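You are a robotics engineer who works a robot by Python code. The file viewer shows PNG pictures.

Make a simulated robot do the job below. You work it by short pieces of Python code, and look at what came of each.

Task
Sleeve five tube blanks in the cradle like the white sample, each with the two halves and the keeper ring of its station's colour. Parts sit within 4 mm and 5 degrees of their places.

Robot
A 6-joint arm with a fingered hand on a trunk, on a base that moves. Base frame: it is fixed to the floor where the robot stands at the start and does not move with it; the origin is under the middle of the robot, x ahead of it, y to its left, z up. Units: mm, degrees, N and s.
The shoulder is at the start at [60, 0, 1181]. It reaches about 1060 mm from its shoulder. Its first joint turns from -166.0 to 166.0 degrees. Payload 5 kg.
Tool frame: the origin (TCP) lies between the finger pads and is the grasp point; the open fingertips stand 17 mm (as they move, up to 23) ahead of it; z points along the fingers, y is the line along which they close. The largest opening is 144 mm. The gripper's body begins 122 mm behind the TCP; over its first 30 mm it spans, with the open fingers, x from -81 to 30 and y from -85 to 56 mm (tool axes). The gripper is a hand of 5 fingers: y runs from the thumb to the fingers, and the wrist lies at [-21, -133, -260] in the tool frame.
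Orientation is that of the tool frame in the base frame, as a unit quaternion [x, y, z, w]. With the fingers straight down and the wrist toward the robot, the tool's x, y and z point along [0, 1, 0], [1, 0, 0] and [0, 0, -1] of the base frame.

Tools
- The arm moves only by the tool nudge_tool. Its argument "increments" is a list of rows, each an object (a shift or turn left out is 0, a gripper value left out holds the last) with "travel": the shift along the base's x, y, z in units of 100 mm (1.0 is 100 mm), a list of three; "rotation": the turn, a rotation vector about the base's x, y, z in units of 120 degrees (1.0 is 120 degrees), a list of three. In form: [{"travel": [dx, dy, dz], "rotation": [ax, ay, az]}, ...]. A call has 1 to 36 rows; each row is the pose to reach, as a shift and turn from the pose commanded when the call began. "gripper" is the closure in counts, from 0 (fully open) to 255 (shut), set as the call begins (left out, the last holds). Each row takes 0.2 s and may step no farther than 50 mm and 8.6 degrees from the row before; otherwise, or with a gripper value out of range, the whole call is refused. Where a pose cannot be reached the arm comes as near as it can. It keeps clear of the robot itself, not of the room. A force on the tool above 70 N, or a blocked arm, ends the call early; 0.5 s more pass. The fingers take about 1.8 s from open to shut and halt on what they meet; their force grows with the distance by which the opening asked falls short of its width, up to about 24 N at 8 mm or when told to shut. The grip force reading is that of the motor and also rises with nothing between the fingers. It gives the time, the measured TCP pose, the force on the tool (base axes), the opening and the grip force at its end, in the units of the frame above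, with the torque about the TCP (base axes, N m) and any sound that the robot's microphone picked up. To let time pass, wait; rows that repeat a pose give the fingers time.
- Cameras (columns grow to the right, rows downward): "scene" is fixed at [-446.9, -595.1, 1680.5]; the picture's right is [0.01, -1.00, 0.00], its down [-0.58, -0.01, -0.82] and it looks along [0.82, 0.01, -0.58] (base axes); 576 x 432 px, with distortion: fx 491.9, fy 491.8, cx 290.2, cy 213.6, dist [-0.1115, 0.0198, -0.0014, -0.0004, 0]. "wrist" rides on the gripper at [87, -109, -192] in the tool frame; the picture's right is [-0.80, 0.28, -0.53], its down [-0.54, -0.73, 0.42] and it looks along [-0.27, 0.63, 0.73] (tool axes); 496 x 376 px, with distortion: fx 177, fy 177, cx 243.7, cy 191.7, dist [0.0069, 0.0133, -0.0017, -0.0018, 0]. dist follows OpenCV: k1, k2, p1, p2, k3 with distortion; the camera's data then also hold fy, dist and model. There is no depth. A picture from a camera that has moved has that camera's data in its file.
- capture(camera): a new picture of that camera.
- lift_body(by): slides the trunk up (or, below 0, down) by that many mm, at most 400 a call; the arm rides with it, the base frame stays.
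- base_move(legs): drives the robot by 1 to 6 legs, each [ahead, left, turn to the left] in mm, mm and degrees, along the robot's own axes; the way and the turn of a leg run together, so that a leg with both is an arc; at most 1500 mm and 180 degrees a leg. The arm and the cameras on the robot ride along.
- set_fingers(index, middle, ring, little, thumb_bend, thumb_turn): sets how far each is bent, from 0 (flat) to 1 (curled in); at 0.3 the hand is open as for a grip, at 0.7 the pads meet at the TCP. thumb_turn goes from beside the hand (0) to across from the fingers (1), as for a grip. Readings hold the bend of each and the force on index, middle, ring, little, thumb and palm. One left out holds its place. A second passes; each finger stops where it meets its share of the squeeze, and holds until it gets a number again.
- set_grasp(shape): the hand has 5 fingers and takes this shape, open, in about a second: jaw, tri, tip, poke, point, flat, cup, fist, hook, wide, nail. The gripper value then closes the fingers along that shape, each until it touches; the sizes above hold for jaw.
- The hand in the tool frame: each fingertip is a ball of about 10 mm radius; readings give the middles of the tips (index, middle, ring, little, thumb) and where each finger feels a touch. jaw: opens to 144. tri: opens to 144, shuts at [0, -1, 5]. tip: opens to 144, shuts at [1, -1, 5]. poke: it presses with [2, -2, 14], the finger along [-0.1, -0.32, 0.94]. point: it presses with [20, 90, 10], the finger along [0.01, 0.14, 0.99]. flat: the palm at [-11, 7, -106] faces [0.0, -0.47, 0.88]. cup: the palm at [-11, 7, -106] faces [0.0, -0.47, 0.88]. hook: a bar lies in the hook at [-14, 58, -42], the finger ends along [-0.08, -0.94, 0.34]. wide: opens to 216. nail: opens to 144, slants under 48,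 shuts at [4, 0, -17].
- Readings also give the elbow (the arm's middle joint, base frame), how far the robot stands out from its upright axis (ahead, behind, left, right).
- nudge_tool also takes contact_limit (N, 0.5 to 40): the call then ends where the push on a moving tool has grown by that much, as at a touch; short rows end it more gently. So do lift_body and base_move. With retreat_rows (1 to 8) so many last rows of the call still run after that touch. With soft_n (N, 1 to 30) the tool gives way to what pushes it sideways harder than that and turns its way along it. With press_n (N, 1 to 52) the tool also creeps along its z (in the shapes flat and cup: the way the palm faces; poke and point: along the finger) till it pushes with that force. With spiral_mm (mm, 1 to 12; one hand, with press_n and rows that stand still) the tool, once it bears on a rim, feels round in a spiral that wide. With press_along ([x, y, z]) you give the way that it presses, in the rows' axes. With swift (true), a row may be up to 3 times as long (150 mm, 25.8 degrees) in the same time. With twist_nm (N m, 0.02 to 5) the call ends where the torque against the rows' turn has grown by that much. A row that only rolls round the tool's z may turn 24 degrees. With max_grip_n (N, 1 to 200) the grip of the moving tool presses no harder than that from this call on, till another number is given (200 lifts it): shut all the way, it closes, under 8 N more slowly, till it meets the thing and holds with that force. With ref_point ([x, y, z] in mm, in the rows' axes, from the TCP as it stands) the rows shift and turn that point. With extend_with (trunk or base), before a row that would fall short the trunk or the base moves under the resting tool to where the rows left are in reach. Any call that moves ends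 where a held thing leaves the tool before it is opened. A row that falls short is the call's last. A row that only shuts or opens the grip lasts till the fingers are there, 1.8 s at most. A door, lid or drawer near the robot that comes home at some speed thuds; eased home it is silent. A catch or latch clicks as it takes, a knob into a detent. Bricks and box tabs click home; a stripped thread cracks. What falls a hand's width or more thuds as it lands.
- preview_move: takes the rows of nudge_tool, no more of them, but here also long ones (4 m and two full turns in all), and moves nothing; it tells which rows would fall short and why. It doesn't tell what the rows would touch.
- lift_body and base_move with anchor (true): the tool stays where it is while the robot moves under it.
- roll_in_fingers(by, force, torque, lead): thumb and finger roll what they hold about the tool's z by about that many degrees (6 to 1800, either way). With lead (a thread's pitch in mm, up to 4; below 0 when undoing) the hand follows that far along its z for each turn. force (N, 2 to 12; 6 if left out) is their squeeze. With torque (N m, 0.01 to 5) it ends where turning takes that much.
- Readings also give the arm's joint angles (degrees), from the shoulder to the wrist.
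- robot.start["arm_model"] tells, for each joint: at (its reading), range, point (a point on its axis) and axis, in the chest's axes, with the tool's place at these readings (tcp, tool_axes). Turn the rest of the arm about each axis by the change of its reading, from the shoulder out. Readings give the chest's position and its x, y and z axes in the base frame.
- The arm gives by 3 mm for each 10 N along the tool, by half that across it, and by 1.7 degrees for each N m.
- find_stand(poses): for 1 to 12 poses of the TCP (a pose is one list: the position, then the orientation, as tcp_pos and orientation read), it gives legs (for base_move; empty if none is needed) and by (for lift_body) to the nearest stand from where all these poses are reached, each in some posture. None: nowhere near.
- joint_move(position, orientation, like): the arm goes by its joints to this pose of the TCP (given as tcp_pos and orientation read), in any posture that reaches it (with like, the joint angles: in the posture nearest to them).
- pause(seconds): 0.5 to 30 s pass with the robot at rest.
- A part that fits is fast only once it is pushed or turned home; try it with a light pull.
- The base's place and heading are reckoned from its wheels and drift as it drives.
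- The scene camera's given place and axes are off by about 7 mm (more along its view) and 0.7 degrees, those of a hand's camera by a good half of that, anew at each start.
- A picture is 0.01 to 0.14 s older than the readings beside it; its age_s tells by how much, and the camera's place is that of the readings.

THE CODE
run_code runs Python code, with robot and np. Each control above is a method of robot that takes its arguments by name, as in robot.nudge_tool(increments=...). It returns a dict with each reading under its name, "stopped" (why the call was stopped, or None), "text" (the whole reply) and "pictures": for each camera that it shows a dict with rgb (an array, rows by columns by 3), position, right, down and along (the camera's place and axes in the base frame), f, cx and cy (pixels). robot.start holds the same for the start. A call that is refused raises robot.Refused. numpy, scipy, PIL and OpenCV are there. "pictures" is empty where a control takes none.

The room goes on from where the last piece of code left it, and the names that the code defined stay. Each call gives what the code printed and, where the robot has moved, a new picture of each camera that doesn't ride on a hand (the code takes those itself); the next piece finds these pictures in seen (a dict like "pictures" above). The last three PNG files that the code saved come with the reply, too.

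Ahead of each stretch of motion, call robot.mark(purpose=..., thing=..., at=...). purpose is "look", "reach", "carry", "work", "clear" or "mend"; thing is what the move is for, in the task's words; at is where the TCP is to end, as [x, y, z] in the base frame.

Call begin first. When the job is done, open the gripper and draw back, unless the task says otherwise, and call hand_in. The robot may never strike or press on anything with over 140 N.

Request:
begin()

```text
The code runs in /workdir/runs/start0.
time_s: 0.0
tcp_pos: [-122.8, -430.2, 1132.4]
orientation: [0.707, 0.707, 0.001, 0.0]
force: [0.6, -0.7, 0.3]
torque: [-0.01, 0.02, -0.02]
width: 143.6
gripper_force: 0.1
shape: jaw
bend: [0.3, 0.3, 0.3, 0.3, 0.3, 0.97]
finger forces: [0.0, 0.0, 0.0, 0.0, 0.0, 0.0]
fingertips: [[8.6, 80.8, 5.2], [-16.0, 81.9, 6.2], [-39.3, 83.6, -0.2], [-61.0, 79.5, -25.8], [-0.8, -82.2, 3.2]]
joint angles: [125.0, 19.0, 0.0, 91.9, -113.6, -112.5, 86.8]
elbow: [-24.5, -126.4, 1498.0]
trunk travel left (down, up): [-590.0, 0.0]
robot x, y, heading: [0.3, 2.1, 0.0]
stands out: [319.0, 319.0, 319.0, 519.0]
chest position: [-1.5, -0.4, 1179.3]
chest axes: [[1.0, 0.0, 0.0011], [0.0, 1.0, 0.0009], [-0.0011, -0.0009, 1.0]]
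at 0 s; pictures: scene
```

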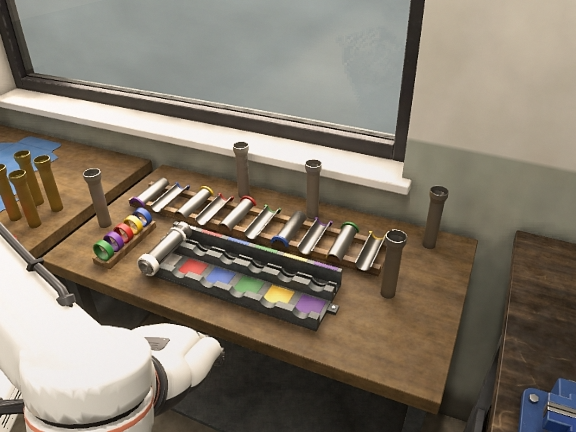

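```python
import cv2, json
from PIL import Image
s=robot.start
for k,v in s.items():
    if k not in('pictures','text'): print(k,v)
p=s['pictures']['scene']
print({k:v for k,v in p.items() if k!='rgb'})
im=p['rgb']
def zoom(im,x0,y0,x1,y1,k,fn):
    c=cv2.resize(np.ascontiguousarray(im[y0:y1,x0:x1]),None,fx=k,fy=k,interpolation=cv2.INTER_CUBIC)
    Image.fromarray(c).save(fn)
zoom(im,70,130,280,320,6,'a.png')
zoom(im,240,140,470,340,6,'b.png')
w=robot.capture(camera='wrist')
pw=w['pictures']['wrist']
print({k:v for k,v in pw.items() if k!='rgb'})
zoom(pw['rgb'],0,0,496,376,2,'c.png')
```

```text
stopped None
time_s 0.0
tcp_pos [-122.8, -430.2, 1132.4]
orientation [0.707, 0.707, 0.001, 0.0]
force [0.6, -0.7, 0.3]
torque [-0.01, 0.02, -0.02]
width 143.6
gripper_force 0.1
shape jaw
bend [0.3, 0.3, 0.3, 0.3, 0.3, 0.97]
finger forces [0.0, 0.0, 0.0, 0.0, 0.0, 0.0]
fingertips [[8.6, 80.8, 5.2], [-16.0, 81.9, 6.2], [-39.3, 83.6, -0.2], [-61.0, 79.5, -25.8], [-0.8, -82.2, 3.2]]
joint angles [125.0, 19.0, 0.0, 91.9, -113.6, -112.5, 86.8]
elbow [-24.5, -126.4, 1498.0]
trunk travel left (down, up) [-590.0, 0.0]
robot x, y, heading [0.3, 2.1, 0.0]
stands out [319.0, 319.0, 319.0, 519.0]
chest position [-1.5, -0.4, 1179.3]
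chest axes [[1.0, 0.0, 0.0011], [0.0, 1.0, 0.0009], [-0.0011, -0.0009, 1.0]]
arm_model {'at': [124.98, 19.01, 0.0, 91.92, -113.61, -112.5, 86.8], 'range': [[-164.0, 164.0], [-84.0, 118.0], [0.0, 0.0], [2.0, 147.0], [-164.0, 164.0], [-164.0, 164.0], [-172.0, 172.0]], 'point': [[61.2, 0.9, -171.5], [61.4, 1.0, 0.2], [41.7, -27.2, 100.6], [-25.5, -123.4, 322.1], [-103.9, -235.4, 311.9], [-253.3, -449.0, 212.6], [-211.3, -449.0, 156.7]], 'axis': [[-0.0011, -0.0009, -1.0], [0.8194, -0.5733, -0.0004], [0.0, 0.0, 0.0], [0.8194, -0.5733, -0.0004], [-0.5358, -0.7656, -0.3559], [-0.3906, 0.0475, -0.9193], [0.6008, -0.0008, -0.7994]], 'slides': [False, False, False, False, False, False, False], 'tcp': [-120.3, -427.9, -47.8], 'tool_axes': [[0.0001, 1.0, -0.001], [1.0, -0.0001, -0.0012], [-0.0012, -0.001, -1.0]]}
{'position': array([-446.9, -595.1, 1680.5]), 'right': array([ 0.0149, -0.9999,  0.    ]), 'down': array([-0.5768, -0.0086, -0.8168]), 'along': array([ 0.8167,  0.0122, -0.5769]), 'f': 491.9, 'cx': 290.2, 'cy': 213.6, 'fy': 491.8, 'dist': array([-0.1115,  0.0198, -0.0014, -0.0004,  0.    ]), 'model': 'radial', 'age_s': 0.109}
{'position': array([-231.3, -343.4, 1322.8]), 'right': array([ 0.2844, -0.7961,  0.5341]), 'down': array([-0.7251, -0.5431, -0.4236]), 'along': array([ 0.6273, -0.2668, -0.7317]), 'f': 177.0, 'cx': 243.7, 'cy': 191.7, 'fy': 177.0, 'dist': array([ 0.0069,  0.0133, -0.0017, -0.0018,  0.    ]), 'model': 'radial', 'age_s': 0.04}
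at 0 s; pictures: a.png, b.png, c.png
```

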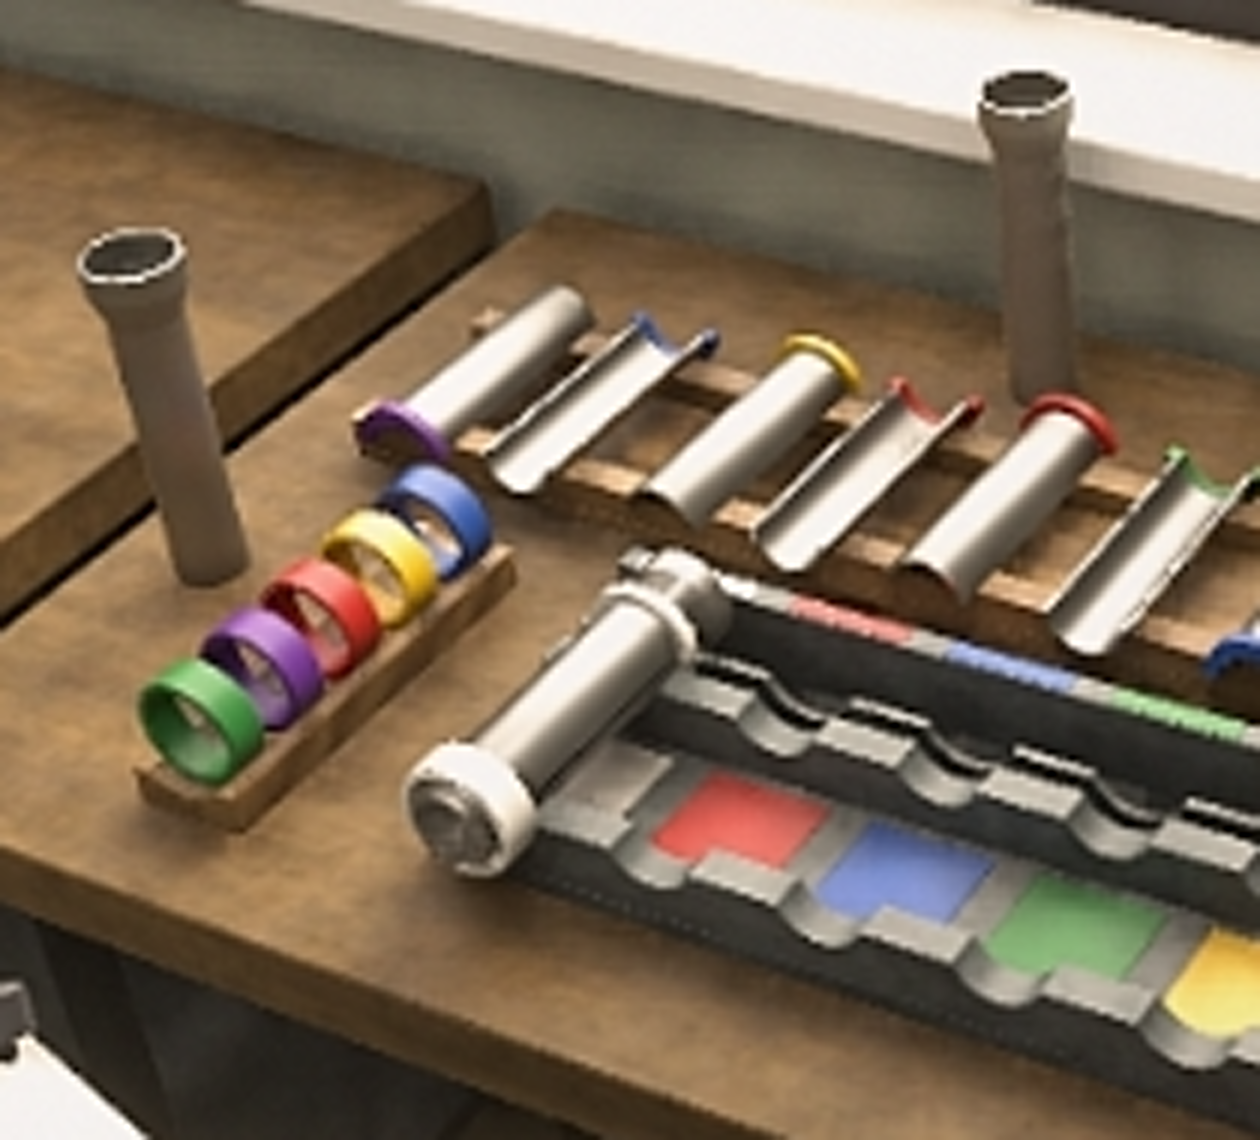

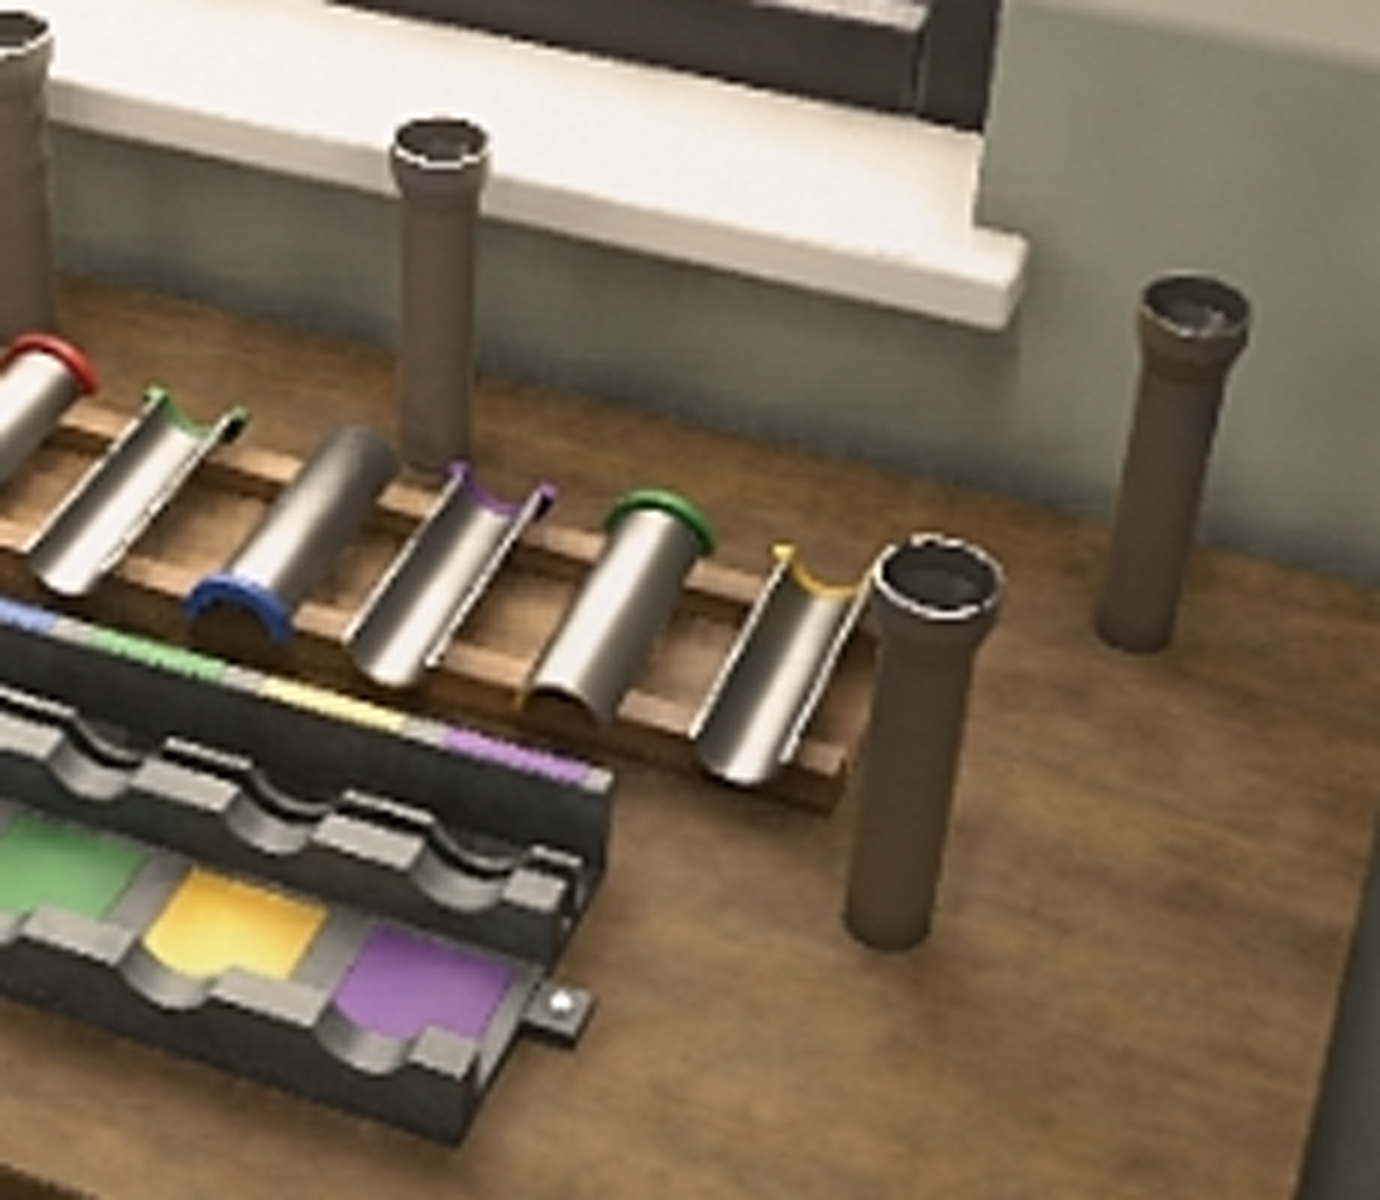

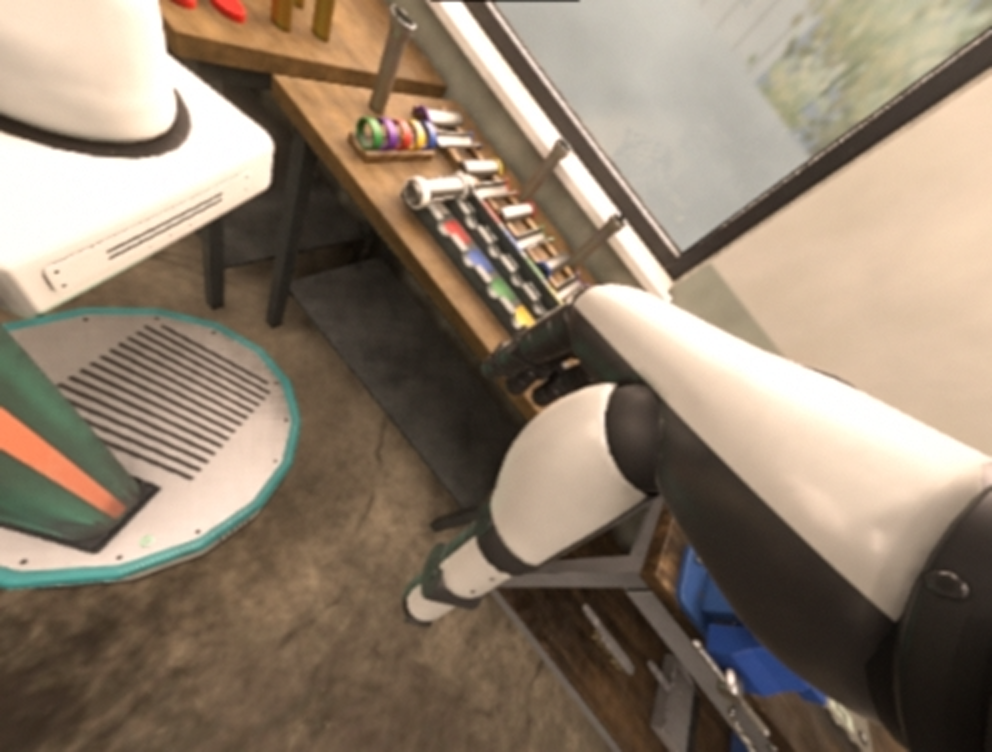

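```python
from scipy.spatial.transform import Rotation as Rot
from scipy.optimize import least_squares
np.set_printoptions(precision=2,suppress=True,linewidth=160)
def camR(p):
    M=np.array([p['right'],p['down'],p['along']],float)
    u,_,vt=np.linalg.svd(M); return u@vt
def camK(p): return np.array([[p['f'],0,p['cx']],[0,p['fy'],p['cy']],[0,0,1.]])
def proj(p,P):
    P=np.atleast_2d(np.array(P,float))
    q=(P-p['position'])@camR(p).T
    x=q[:,0]/q[:,2];y=q[:,1]/q[:,2];r2=x*x+y*y
    k1,k2,p1,p2,k3=p['dist']
    d=1+k1*r2+k2*r2*r2+k3*r2**3
    xd=x*d+2*p1*x*y+p2*(r2+2*x*x); yd=y*d+p1*(r2+2*y*y)+2*p2*x*y
    return np.c_[p['f']*xd+p['cx'],p['fy']*yd+p['cy']]
def ray(p,uv):
    n=cv2.undistortPointsIter(np.array(uv,float).reshape(1,1,2),camK(p),np.array(p['dist'],float),None,None,(3,100,1e-9)).ravel()
    d=camR(p).T@np.array([n[0],n[1],1]); return d/np.linalg.norm(d)
def onz(p,uv,z):
    d=ray(p,uv); return p['position']+d*(z-p['position'][2])/d[2]
def tri(obs):
    A=np.zeros((3,3));b=np.zeros(3)
    for p,uv in obs:
        d=ray(p,uv);M=np.eye(3)-np.outer(d,d);A+=M;b+=M@p['position']
    X=np.linalg.solve(A,b)
    return X,[np.round(proj(p,X)[0]-uv,1) for p,uv in obs]
def zoomg(im,x0,y0,x1,y1,k,fn,step=10,pts=None):
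    c=cv2.resize(np.ascontiguousarray(im[y0:y1,x0:x1]),None,fx=k,fy=k,interpolation=cv2.INTER_CUBIC)
    if step:
        for x in range((x0//step+1)*step,x1,step):
            X=int((x-x0+.5)*k); cv2.line(c,(X,0),(X,8),(0,255,255),1); cv2.putText(c,str(x),(X-12,20),0,.38,(0,255,255),1)
            for y in range((y0//step+1)*step,y1,step):
                Y=int((y-y0+.5)*k); cv2.circle(c,(X,Y),1,(0,255,255),-1)
        for y in range((y0//step+1)*step,y1,step):
            Y=int((y-y0+.5)*k); cv2.putText(c,str(y),(2,Y+4),0,.38,(0,255,255),1)
    if pts is not None:
        for u,v in pts: cv2.circle(c,(int((u-x0+.5)*k),int((v-y0+.5)*k)),2,(255,0,255),-1)
    Image.fromarray(c).save(fn)
S0=p; W0=pw
zoomg(pw['rgb'],125,0,325,180,6,'a.png')
zoomg(im,30,130,260,320,6,'b.png')
zoomg(im,240,140,490,420,5,'c.png')
```

```text
at 0 s; pictures: a.png, b.png, c.png
```

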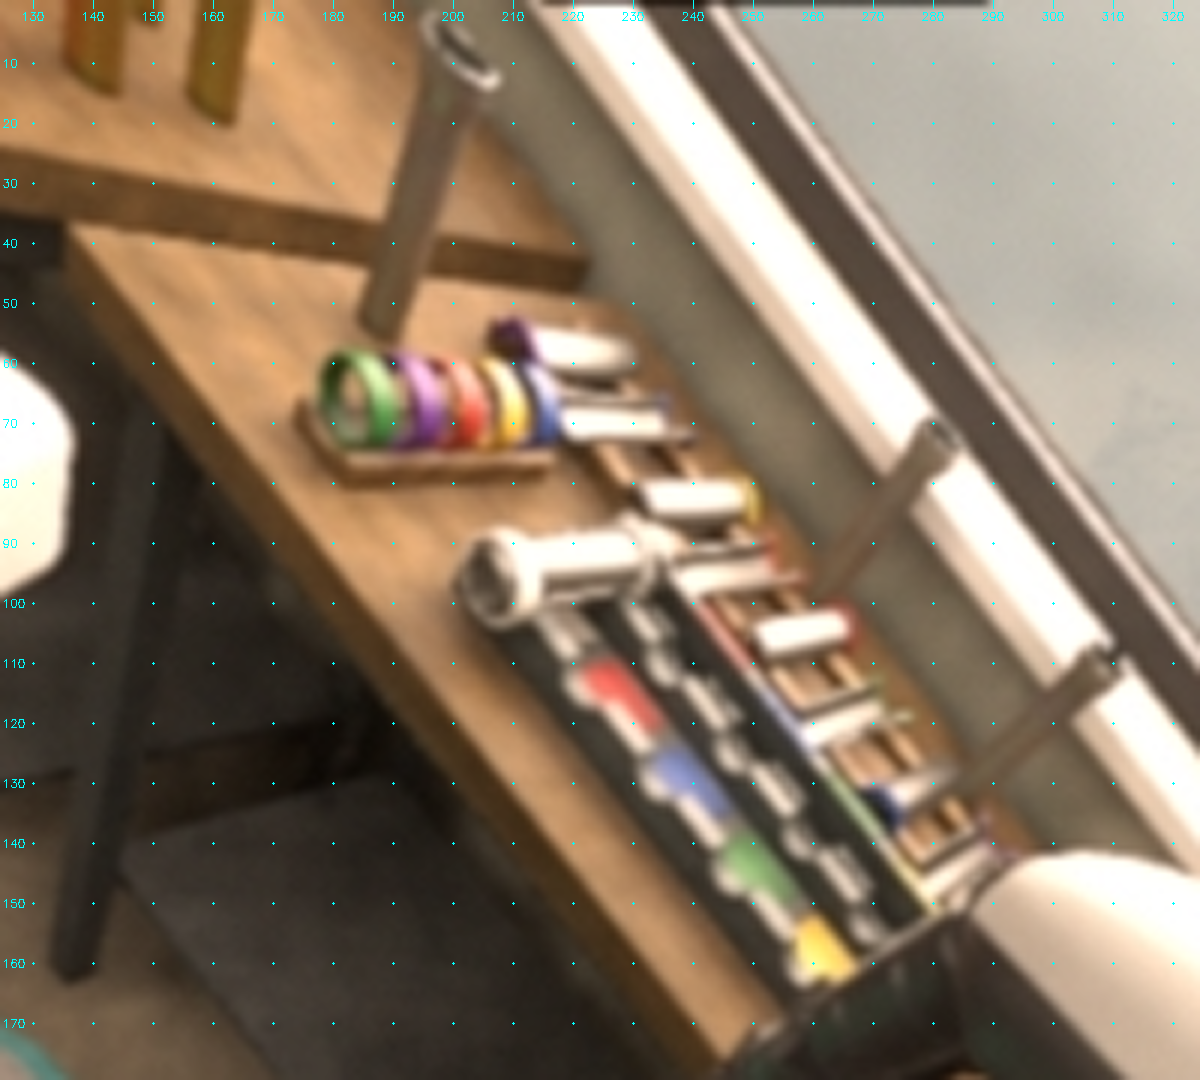

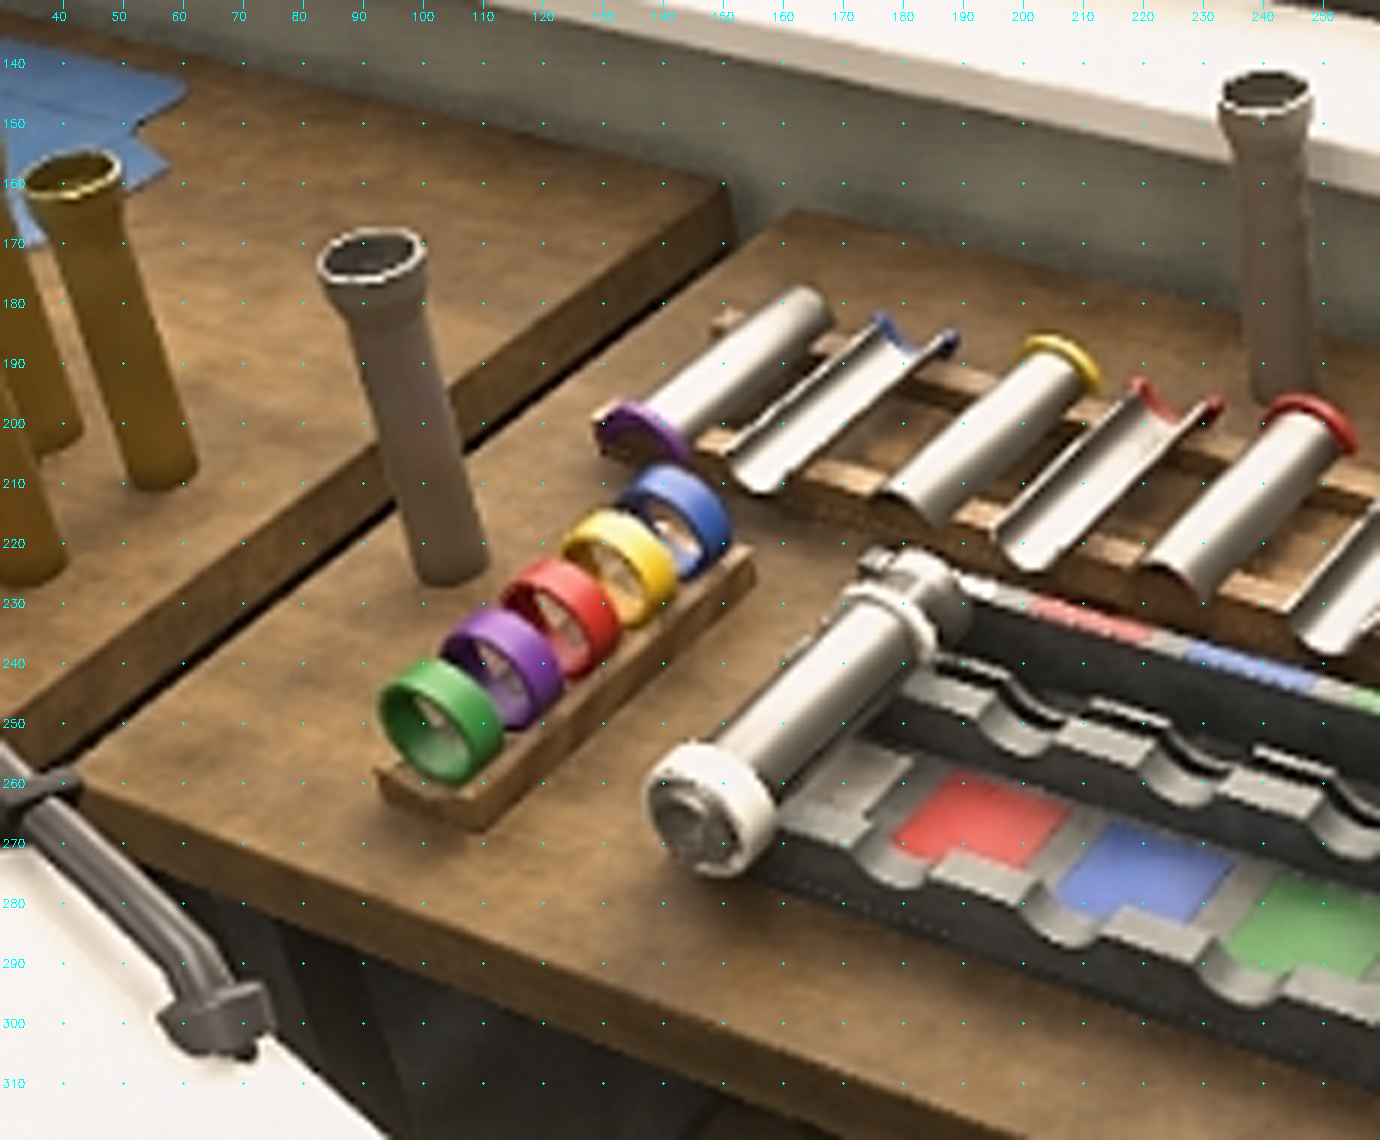

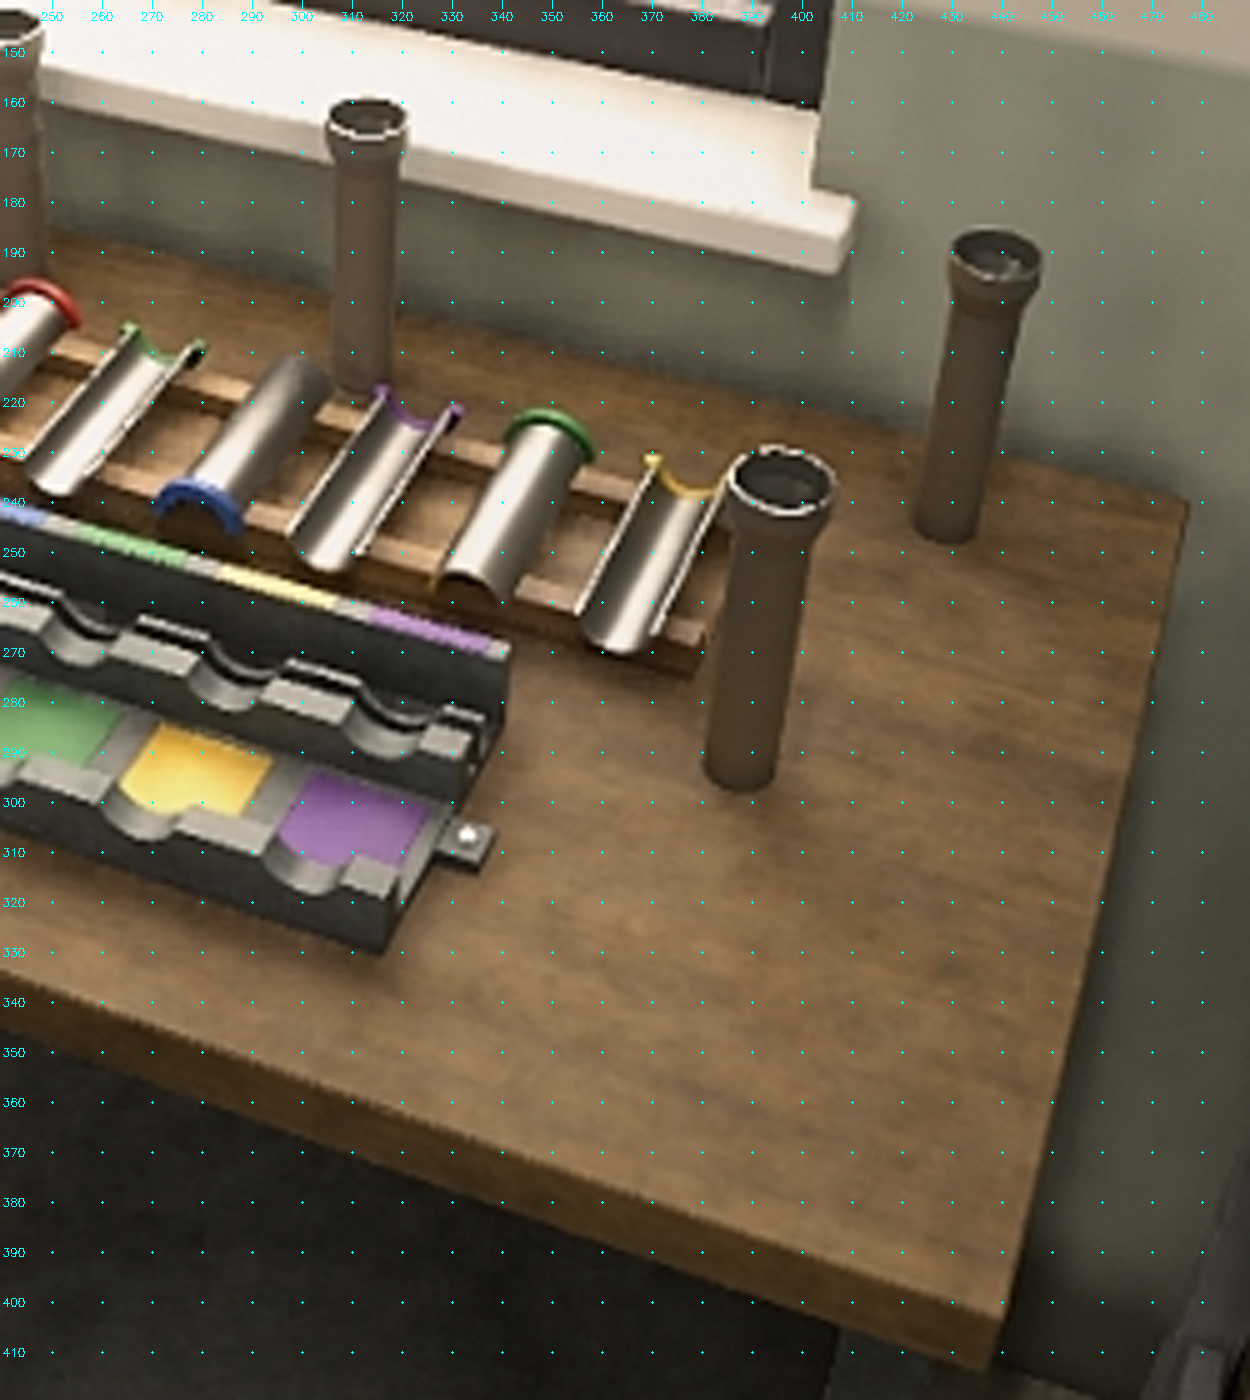

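```python
M={'tube1top':((91.3,172),(201,8)),'tube2top':((240.3,144.8),(281,72.5)),'tube3top':((313,163.3),(307.5,110)),
'tablecornerBL':((162,164.5),(225,49.5)),'green ring':((103,249.7),(184.3,66)),'sample end':((144,267),(206,97)),
'ringrack FR top':((107.5,262.5),(182.5,76.5)),'red patch':((192.5,266),(228,115)),'blue patch':((220,275),(239.5,130)),'tube1 base':((104,223.5),(188,53.5))}
for k,(a,b) in M.items(): print(k,*tri([(S0,a),(W0,b)]))
```

```text
tube1top [ 698.85  -18.29 1009.62] [array([-4.1, -1.3]), array([2. , 3.8])]
tube2top [ 894.11 -417.67  993.94] [array([-1.8, -1.6]), array([0.1, 1.6])]
tube3top [ 792.83 -639.44  986.62] [array([-0.9, -1.2]), array([-0.1,  0.9])]
tablecornerBL [1163.01  -68.32  775.93] [array([-4.8, -2.3]), array([1.4, 3.5])]
green ring [548.05 -70.1  859.37] [array([-3.6, -1.7]), array([1.5, 2.9])]
sample end [ 489.95 -202.5   850.15] [array([-1.2, -1.1]), array([0.3, 1.1])]
ringrack FR top [545.18 -75.08 817.02] [array([-3.1, -1.7]), array([1.2, 2.5])]
red patch [ 537.98 -315.54  816.22] [array([-1.4, -1.7]), array([0.1, 1.4])]
blue patch [ 501.85 -395.79  816.92] [array([-0.9, -1.4]), array([-0.,  1.])]
tube1 base [705.25 -14.05 829.57] [array([-3.4, -1.4]), array([1.4, 2.6])]
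at 0 s; pictures: none, as the robot has not moved
```

```python
for z in (790,810):
  print(z)
  for k,uv in {'tblBL':(162,164.5),'tblBR':(477,240),'tblFR':(440,403),'tblFront1':(60,264),'tblFront2':(240,334),'t1':(104,223.5),'t2':(243,194.5),'t3':(312,215),'t4':(429,245),'t5':(387.5,293.5),'cradleFR':(315.5,330),'cradleFL':(155,279),'ringrackFR':(109,268),'ringrackBR':(155,225.5),'rackFR':(378,275)}.items():
    print('  ',k,onz(S0,uv,z))
# top view
def topview(p,z,xr,yr,res=1.0):
    xs=np.arange(xr[1],xr[0],-res);ys=np.arange(yr[1],yr[0],-res)
    X,Y=np.meshgrid(xs,ys,indexing='ij')
    uv=proj(p,np.c_[X.ravel(),Y.ravel(),np.full(X.size,z)]).astype(np.float32)
    return cv2.remap(p['rgb'],uv[:,0].reshape(X.shape),uv[:,1].reshape(X.shape),cv2.INTER_CUBIC)
Image.fromarray(topview(S0,830,(100,1200),(-1200,200))).save('a.png')
```

```text
790
   tblBL [1120.43  -98.76  790.  ]
   tblBR [  685.94 -1131.71   790.  ]
   tblFR [ 138.68 -896.33  790.  ]
   tblFront1 [558.55  64.9  790.  ]
   tblFront2 [ 322.43 -465.93  790.  ]
   t1 [751.49  -0.41 790.  ]
   t2 [ 921.49 -417.78  790.  ]
   t3 [ 807.22 -644.55  790.  ]
   t4 [ 661.46 -981.66  790.  ]
   t5 [ 461.69 -831.42  790.  ]
   cradleFR [ 337.69 -643.21  790.  ]
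   cradleFL [ 506.08 -220.7   790.  ]
   ringrackFR [546.34 -81.66 790.  ]
   ringrackBR [ 744.26 -163.84  790.  ]
   rackFR [ 531.93 -815.82  790.  ]
810
   tblBL [1085.23 -109.91  810.  ]
   tblBR [  660.49 -1119.65   810.  ]
   tblFR [ 125.53 -889.57  810.  ]
   tblFront1 [535.97  50.08 810.  ]
   tblFront2 [ 305.15 -468.83  810.  ]
   t1 [724.57 -13.76 810.  ]
   t2 [ 890.75 -421.76  810.  ]
   t3 [ 779.05 -643.44  810.  ]
   t4 [ 636.57 -972.98  810.  ]
   t5 [ 441.28 -826.12  810.  ]
   cradleFR [ 320.06 -642.13  810.  ]
   cradleFL [ 484.68 -229.11  810.  ]
   ringrackFR [524.04 -93.19 810.  ]
   ringrackBR [ 717.51 -173.52  810.  ]
   rackFR [ 509.94 -810.86  810.  ]
at 0 s; pictures: a.png
```

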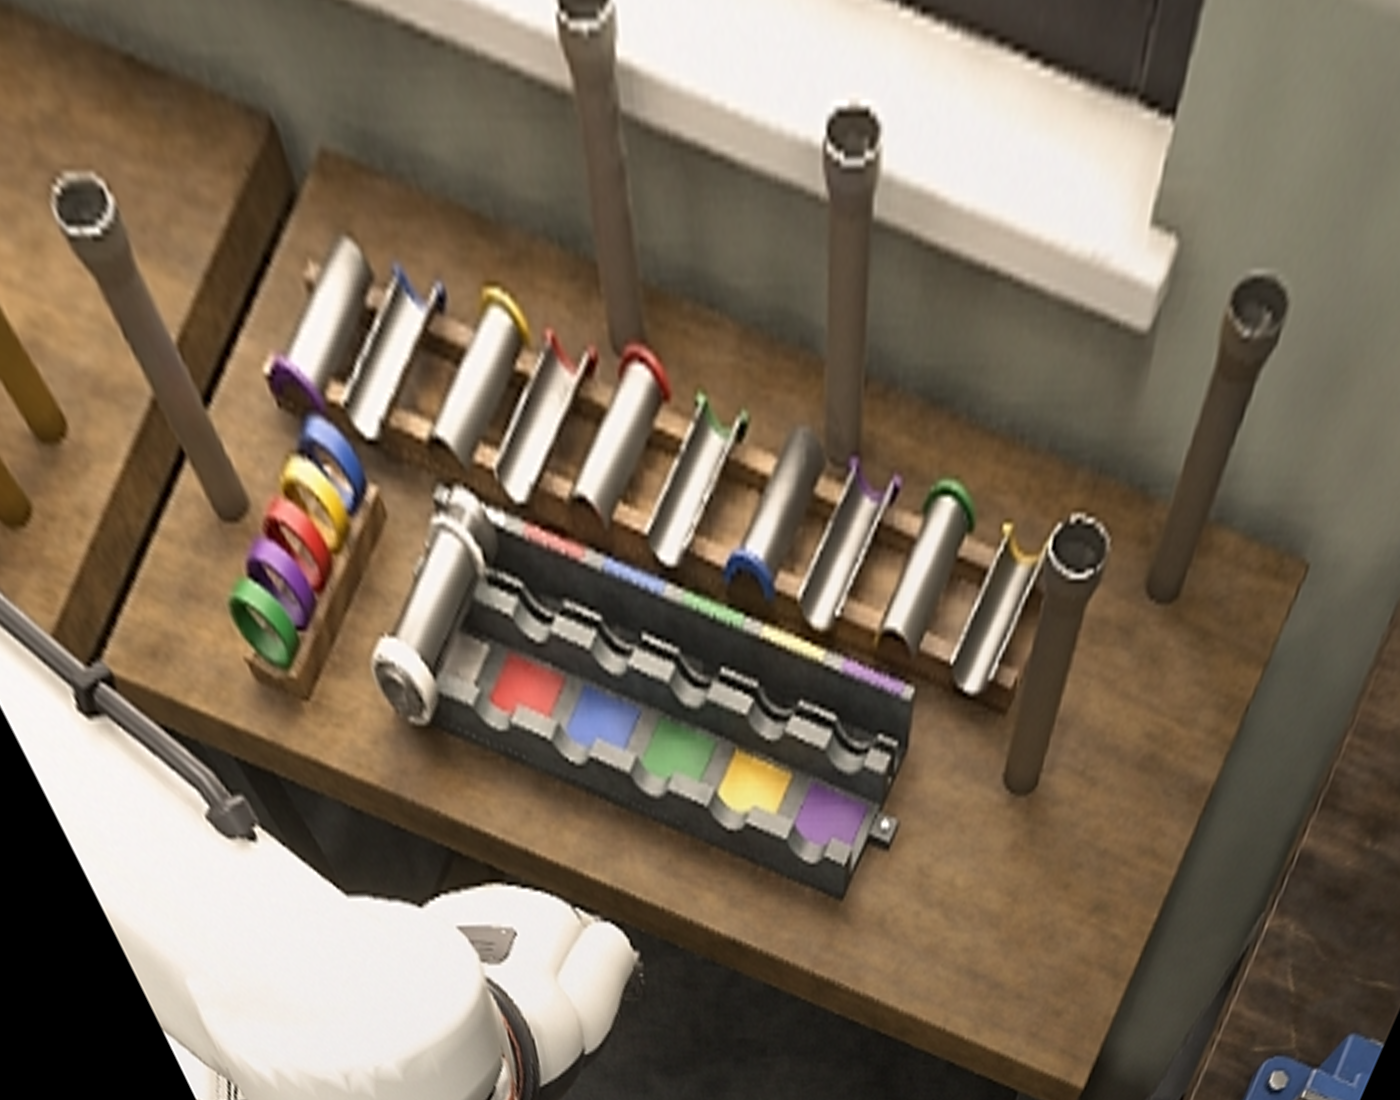

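```python
am=s['arm_model']
JI=[0,1,3,4,5,6]
Jat=np.array(am['at'])[JI];Jp=np.array(am['point'])[JI];Ja=np.array(am['axis'])[JI];Ja/=np.linalg.norm(Ja,axis=1)[:,None];Jr=np.array(am['range'])[JI]
T0R=np.array(am['tool_axes']).T;u_,_,vt=np.linalg.svd(T0R);T0R=u_@vt;T0p=np.array(am['tcp'])
def rodr(a,t):
    K=np.array([[0,-a[2],a[1]],[a[2],0,-a[0]],[-a[1],a[0],0]]);return np.eye(3)+np.sin(t)*K+(1-np.cos(t))*K@K
def fk(q,full=False):
    R=np.eye(3);t=np.zeros(3);pts=[];axs=[]
    for i in range(6):
        pts.append(R@Jp[i]+t);axs.append(R@Ja[i])
        Ri=rodr(Ja[i],np.radians(q[i]-Jat[i]));ti=Jp[i]-Ri@Jp[i]
        t=R@ti+t;R=R@Ri
    if full: return R@T0p+t,R@T0R,np.array(pts),np.array(axs)
    return R@T0p+t,R@T0R
def ik(p,R,q0,it=60):
    q=np.array(q0,float)
    for _ in range(it):
        pp,RR,pts,axs=fk(q,True)
        e=np.r_[(p-pp)/300,Rot.from_matrix(R@RR.T).as_rotvec()]
        if np.linalg.norm(e)<1e-4: return q,True
        J=np.r_[np.cross(axs,pp-pts).T/300,axs.T]
        dq=J.T@np.linalg.solve(J@J.T+1e-4*np.eye(6),e)
        m=np.abs(dq).max()
        if m>.35:dq*=.35/m
        q=np.clip(q+np.degrees(dq),Jr[:,0],Jr[:,1])
    return q,False
rng=np.random.default_rng(0)
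def ikall(p,R,n=30):
    out=[]
    for _ in range(n):
        q,ok=ik(p,R,rng.uniform(Jr[:,0],Jr[:,1]))
        if ok and not any(np.abs(q-o).max()<2 for o in out): out.append(q)
    return out
def Rz(d): return rodr([0,0,1],np.radians(d))
def Ry(d): return rodr([0,1,0],np.radians(d))
def Rx(d): return rodr([1,0,0],np.radians(d))
TH=-23.3
RT=Rz(TH)
O1=np.array([[-1,0,0],[0,1,0],[0,0,-1.]]).T  # x=-u,y=+v
O2=np.array([[1,0,0],[0,-1,0],[0,0,-1.]]).T
zt=800
for k,uv,dz in [('tblBL',(162,164.5),0),('tblBR',(477,240),0),('tblFR',(440,403),0),('tblFront',(240,334),0),('t1',(104,223.5),0),('t2',(243,194.5),0),('t3',(312,215),0),('t4',(429,245),0),('t5',(387.5,293.5),0),('crFR',(315.5,330),0),('crFL',(155,279),0),
 ('Upurple',(151,190),40),('Lblue',(168,197),30),('Uyel',(194,201),40),('Lred',(212,209),30),('Ured',(237,213),40),('Lgreen',(260,221),30),('Ublue',(290,226),40),('Lpurple',(313,235),30),('Ugreen',(342,239),40),('Lyel',(370,249),30),
 ('green ring',(103,249.7),45),('blue ring',(142,217),45),('red p',(192.5,266),10),('purple p',(310,303),10),('sill',(300,168),150)]:
    print(k,RT.T@onz(S0,uv,zt+dz))
for nm,O in(('O1',O1),('O2',O2)):
  for P in ([450,0,850],[650,300,840],[650,-300,840]):
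    print(nm,P)
    for q in ikall(np.array(P)+[60,0,-1180],O): print('   ',q)
```

```text
tblBL [1054.16  340.4   800.  ]
tblBR [1063.57 -767.59  800.  ]
tblFR [ 474.53 -767.87  800.  ]
tblFront [ 473.07 -305.15  800.  ]
t1 [680.64 285.42 800.  ]
t2 [998.26 -27.12 800.  ]
t3 [ 983.18 -277.75  800.  ]
t4 [ 982.66 -640.9   800.  ]
t5 [ 742.48 -582.6   800.  ]
crFR [ 556.26 -460.17  800.  ]
crFL [543.94 -10.61 800.  ]
Upurple [847.57 224.57 840.  ]
Lblue [848.25 160.02 830.  ]
Uyel [850.69  62.05 840.  ]
Lred [848.34  -3.38 830.  ]
Ured [848.91 -90.93 840.  ]
Lgreen [ 853.05 -165.09  830.  ]
Ublue [ 854.44 -261.01  840.  ]
Lpurple [ 854.42 -332.23  830.  ]
Ugreen [ 858.26 -416.87  840.  ]
Lyel [ 859.89 -497.9   830.  ]
green ring [541.9  153.56 845.  ]
blue ring [709.68 151.57 845.  ]
red p [620.26 -79.86 810.  ]
purple p [ 623.06 -418.54  810.  ]
sill [ 994.48 -230.69  950.  ]
O1 [450, 0, 850]
    [  15.94   36.58  112.14   29.36   62.48 -158.48]
    [  15.96   36.59  112.11 -116.89  -62.5    55.28]
O1 [650, 300, 840]
    [ -13.88   62.93   62.38 -116.8   -63.91   93.66]
    [ -13.9    62.91   62.43   28.57   63.88 -120.99]
O1 [650, -300, 840]
O2 [450, 0, 850]
    [-17.19  32.62 119.97 -63.6   59.74 129.65]
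    [-17.21  32.64 119.94 148.48 -59.75 -18.3 ]
O2 [650, 300, 840]
    [-34.57  84.96  20.41 -70.39 119.25  86.48]
O2 [650, -300, 840]
    [ 14.97  56.37  75.16 -65.07  58.06  93.19]
    [ 14.96  56.39  75.12 146.   -58.09 -55.8 ]
at 0 s; pictures: none, as the robot has not moved
```

```python
def chk(base,verbose=True):
    ch=np.array([base[0]-1.5,base[1],1179.3])
    L=[]
    for nm,v in(('Lblue',160),('Lred',-3),('Lyel',-498),('Uyel',62),('Ugreen',-417)): L.append((nm,[850,v,835],O2,'2'))
    L+= [('Upurple',[850,224,835],O1,'1'),('Ublue',[850,-261,835],O1,'1'),('Ublue2',[850,-261,835],O2,'2'),('Upurple2',[850,224,835],O2,'2')]
    for nm,v in(('red',-80),('purple',-418)):
        L+=[(nm,[620,v,850],O2,'2'),(nm+'O1',[620,v,850],O1,'1'),(nm+' tube',[640,v,850],Ry(18)@O2,'2'),(nm+' ring',[490,v,850],O2,'2'),(nm+' ring up',[490,v,950],O2,'2')]
    L+=[('ringG',[542,153,845],O2,'2'),('ringB',[710,153,845],O2,'2')]
    for nm,P,az in(('t1',[680,285,920],15),('t2',[998,-27,920],-10),('t3',[983,-278,920],-10),('t4',[983,-641,920],-20),('t5',[742,-583,920],-20)):
        L.append((nm,P,Rz(az)@Ry(-72)@O2,'t'))
    for nm,P,O,b in L:
        q0={'1':[16,36,112,-117,-62,55],'2':[-17,32,120,148,-60,-18],'t':[0,50,80,70,-50,0]}[b]
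        q0=np.array(q0,float);pp=RT@P-ch;q0[0]=-np.degrees(np.arctan2(pp[1],pp[0]-60))
        q,ok=ik(pp,RT@O,q0);print(nm,ok,q.round(0))
chk([108,-127])
for uv in[(136,72),(80,26),(0,132),(135,92),(146,143),(188,130),(137,162),(215,232)]:
    print(uv,[ (RT.T@onz(W0,uv,z)).round(0) for z in (0,1000)])
```

```text
Lblue False [ -6.  68.  53. 164. -97. -20.]
Lred True [  7.  57.  75. 163. -78. -30.]
Lyel True [ 50.  65.  59. 149. -56. -72.]
Uyel False [  2.  60.  68. 164. -84. -26.]
Ugreen True [ 44.  60.  70. 146. -56. -62.]
Upurple True [  11.   62.   65. -116.  -64.   91.]
Ublue True [  51.   79.   32. -114. -107.   90.]
Ublue2 True [ 30.  54.  80. 147. -61. -47.]
Upurple2 False [ -11.   77.   33.  164. -112.  -14.]
red True [  9.  29. 127. 143. -56. -17.]
redO1 True [  44.   34.  116. -119.  -63.   52.]
red tube True [ 12.  39. 108. 164. -75. -37.]
red ring False [  2.  19. 147. 138. -50.  -5.]
red ring up False [  2.  -2. 147. 156. -66. -19.]
purple True [ 54.  34. 118. 112. -37. -41.]
purpleO1 True [  72.   58.   71. -126.  -98.   61.]
purple tube True [ 49.  44. 100. 139. -60. -63.]
purple ring True [ 65.  25. 136.  84. -32. -24.]
purple ring up True [ 65.   8. 137. 114. -32. -58.]
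ringG False [-23.  35. 117. 164. -71.  -2.]
ringB False [-12.  48.  90. 164. -81. -13.]
t1 True [-40.  52. 114. 117. -90.  90.]
t2 True [  4.  64.  81. 101. -77.  66.]
t3 True [ 29.  60.  92.  70. -66.  74.]
t4 True [ 56.  79.  50.  59. -39.  52.]
t5 True [ 66.  54. 109.  36. -69.  92.]
(136, 72) [array([1019., 1128.,    0.]), array([ 191.,  -32., 1000.])]
(80, 26) [array([ 849., 1592.,    0.]), array([ 149.,   81., 1000.])]
(0, 132) [array([  3., 672.,   0.]), array([ -57., -144., 1000.])]
(135, 92) [array([865., 904.,   0.]), array([ 153.,  -87., 1000.])]
(146, 143) [array([636., 402.,   0.]), array([  97., -209., 1000.])]
(188, 130) [array([1080.,  418.,    0.]), array([ 206., -206., 1000.])]
(137, 162) [array([479., 272.,   0.]), array([  59., -241., 1000.])]
(215, 232) [array([ 626., -516.,    0.]), array([  95., -434., 1000.])]
at 0 s; pictures: none, as the robot has not moved
```

```python
def chk(sh):
    b=RT@np.array([sh[0],sh[1],0])-[60,0,0]; print('base',b)
    ch=np.array([b[0]-1.5,b[1],1179.3])
    L=[]
    for nm,v in(('Lblue',160),('Lyel',-498),('Ugreen',-417),('Upurple',224)): L.append((nm,[850,v,835],O1,'1'))
    L+= [('Ublue2a',[850,-261,835],O2,'2'),('Ublue2b',[850,-261,835],O2,'b'),('purple2a',[620,-418,850],O2,'2'),('purple2b',[620,-418,850],O2,'b')]
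    for nm,v in(('red',-80),('blue',-165),('purple',-418)):
        L+=[(nm,[620,v,850],O1,'1'),(nm+' tube',[640,v,850],Ry(18)@O1,'1'),(nm+' ring',[490,v,850],O1,'1'),(nm+' ring up',[490,v,920],O1,'1')]
    L+=[('ringG',[542,153,845],O1,'1'),('ringB',[710,153,845],O1,'1')]
    for nm,P,az in(('t1',[680,285,920],15),('t2',[998,-27,920],0),('t3',[983,-278,920],-10),('t4',[983,-641,920],-45),('t5',[742,-583,920],-45)):
        L.append((nm,P,Rz(az)@Ry(-72)@O1,'t'))
    for nm,P,O,b in L:
        q0={'1':[16,36,112,-117,-62,55],'2':[-17,32,120,148,-60,-18],'b':[-17,32,120,-64,60,130],'t':[0,50,80,-40,-50,-30]}[b]
        q0=np.array(q0,float);pp=RT@P-ch;q0[0]=-np.degrees(np.arctan2(pp[1],pp[0]-60))
        q,ok=ik(pp,RT@O,q0);print('  ',nm,ok,q.round(0))
chk([215,-270])
```

```text
base [  30.67 -333.02    0.  ]
   Lblue True [  -1.   70.   50. -120.  -61.  105.]
   Lyel True [  52.   79.   33. -114. -107.   89.]
   Ugreen True [  46.   68.   53. -118.  -93.   81.]
   Upurple True [  -5.   78.   34. -122.  -65.  117.]
   Ublue2a True [ 10.  54.  80. 159. -74. -31.]
   Ublue2b True [ 10.  54.  80. -62.  73. 108.]
   purple2a True [ 26.  27. 131. 127. -48. -22.]
   purple2b True [ 26.  27. 131. -78.  48. 133.]
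   red True [  16.   31.  123. -102.  -48.   54.]
   red tube True [  17.   43.  103. -114.  -68.   86.]
   red ring True [ 13.  20. 145. -88. -43.  36.]
   red ring up True [  13.    6.  146. -102.  -47.   56.]
   blue True [  27.   31.  123. -108.  -53.   51.]
   blue tube True [  26.   43.  104. -118.  -72.   83.]
   blue ring True [  29.   20.  145. -101.  -47.   35.]
   blue ring up True [  29.    6.  147. -110.  -55.   53.]
   purple True [  57.   39.  108. -125.  -72.   52.]
   purple tube True [  52.   51.   88. -128.  -91.   81.]
   purple ring True [  67.   29.  127. -130.  -66.   39.]
   purple ring up True [  67.   19.  128. -130.  -75.   47.]
   ringG True [-16.  34. 119. -85. -32.  58.]
   ringB True [  -6.   48.   90. -109.  -44.   83.]
   t1 True [-30.  46. 115.  19. -67. -61.]
   t2 True [ 12.  54.  95. -20. -58. -46.]
   t3 True [ 34.  51. 102. -29. -66. -41.]
   t4 True [ 54.  58.  88. -20. -53. -46.]
   t5 True [ 65.  41. 132. -13. -82. -50.]
at 0 s; pictures: none, as the robot has not moved
```

```python
robot.mark(purpose='reach',thing='red lower half',at=[-92,-763,1132])
r=robot.base_move(legs=[[31,-333,0]])
print(r['text'])
last=r
PICS=[]
def snap(name=None):
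    w=robot.capture(camera='wrist');p=dict(w['pictures']['wrist']);p['name']=name
    p['tcp']=np.array(w.get('tcp_pos',last['tcp_pos']),float);p['quat']=np.array(w.get('orientation',last['orientation']),float);p['tips']=w.get('fingertips',last.get('fingertips'))
    PICS.append(p);return p
p1=snap('after base');print(w.keys())
zoom(p1['rgb'],0,0,496,376,2,'a.png')
```

```text
time_s: 2.2
tcp_pos: [-92.2, -759.8, 1131.5]
orientation: [0.706, 0.708, 0.002, 0.0]
force: [1.0, 0.8, 0.2]
torque: [-0.06, -0.01, -0.02]
width: 143.6
gripper_force: 0.1
shape: jaw
bend: [0.3, 0.3, 0.3, 0.3, 0.3, 0.97]
finger forces: [0.1, 0.1, 0.0, 0.0, 0.0, 0.0]
fingertips: [[8.6, 80.8, 5.2], [-16.0, 81.9, 6.2], [-39.3, 83.6, -0.2], [-61.0, 79.5, -25.8], [-0.8, -82.2, 3.2]]
joint angles: [125.1, 18.9, 0.0, 91.9, -113.5, -112.7, 86.9]
elbow: [2.1, -453.8, 1500.8]
trunk travel left (down, up): [-590.0, 0.0]
robot x, y, heading: [24.8, -330.2, -0.2]
stands out: [319.0, 319.0, 319.0, 517.0]
chest position: [28.6, -330.9, 1180.9]
chest axes: [[1.0, 0.0022, 0.0012], [-0.0022, 1.0, 0.0003], [-0.0012, -0.0003, 1.0]]
dict_keys(['stopped', 'text', 'taken', 'pictures'])
at 2 s; pictures: scene, a.png
```

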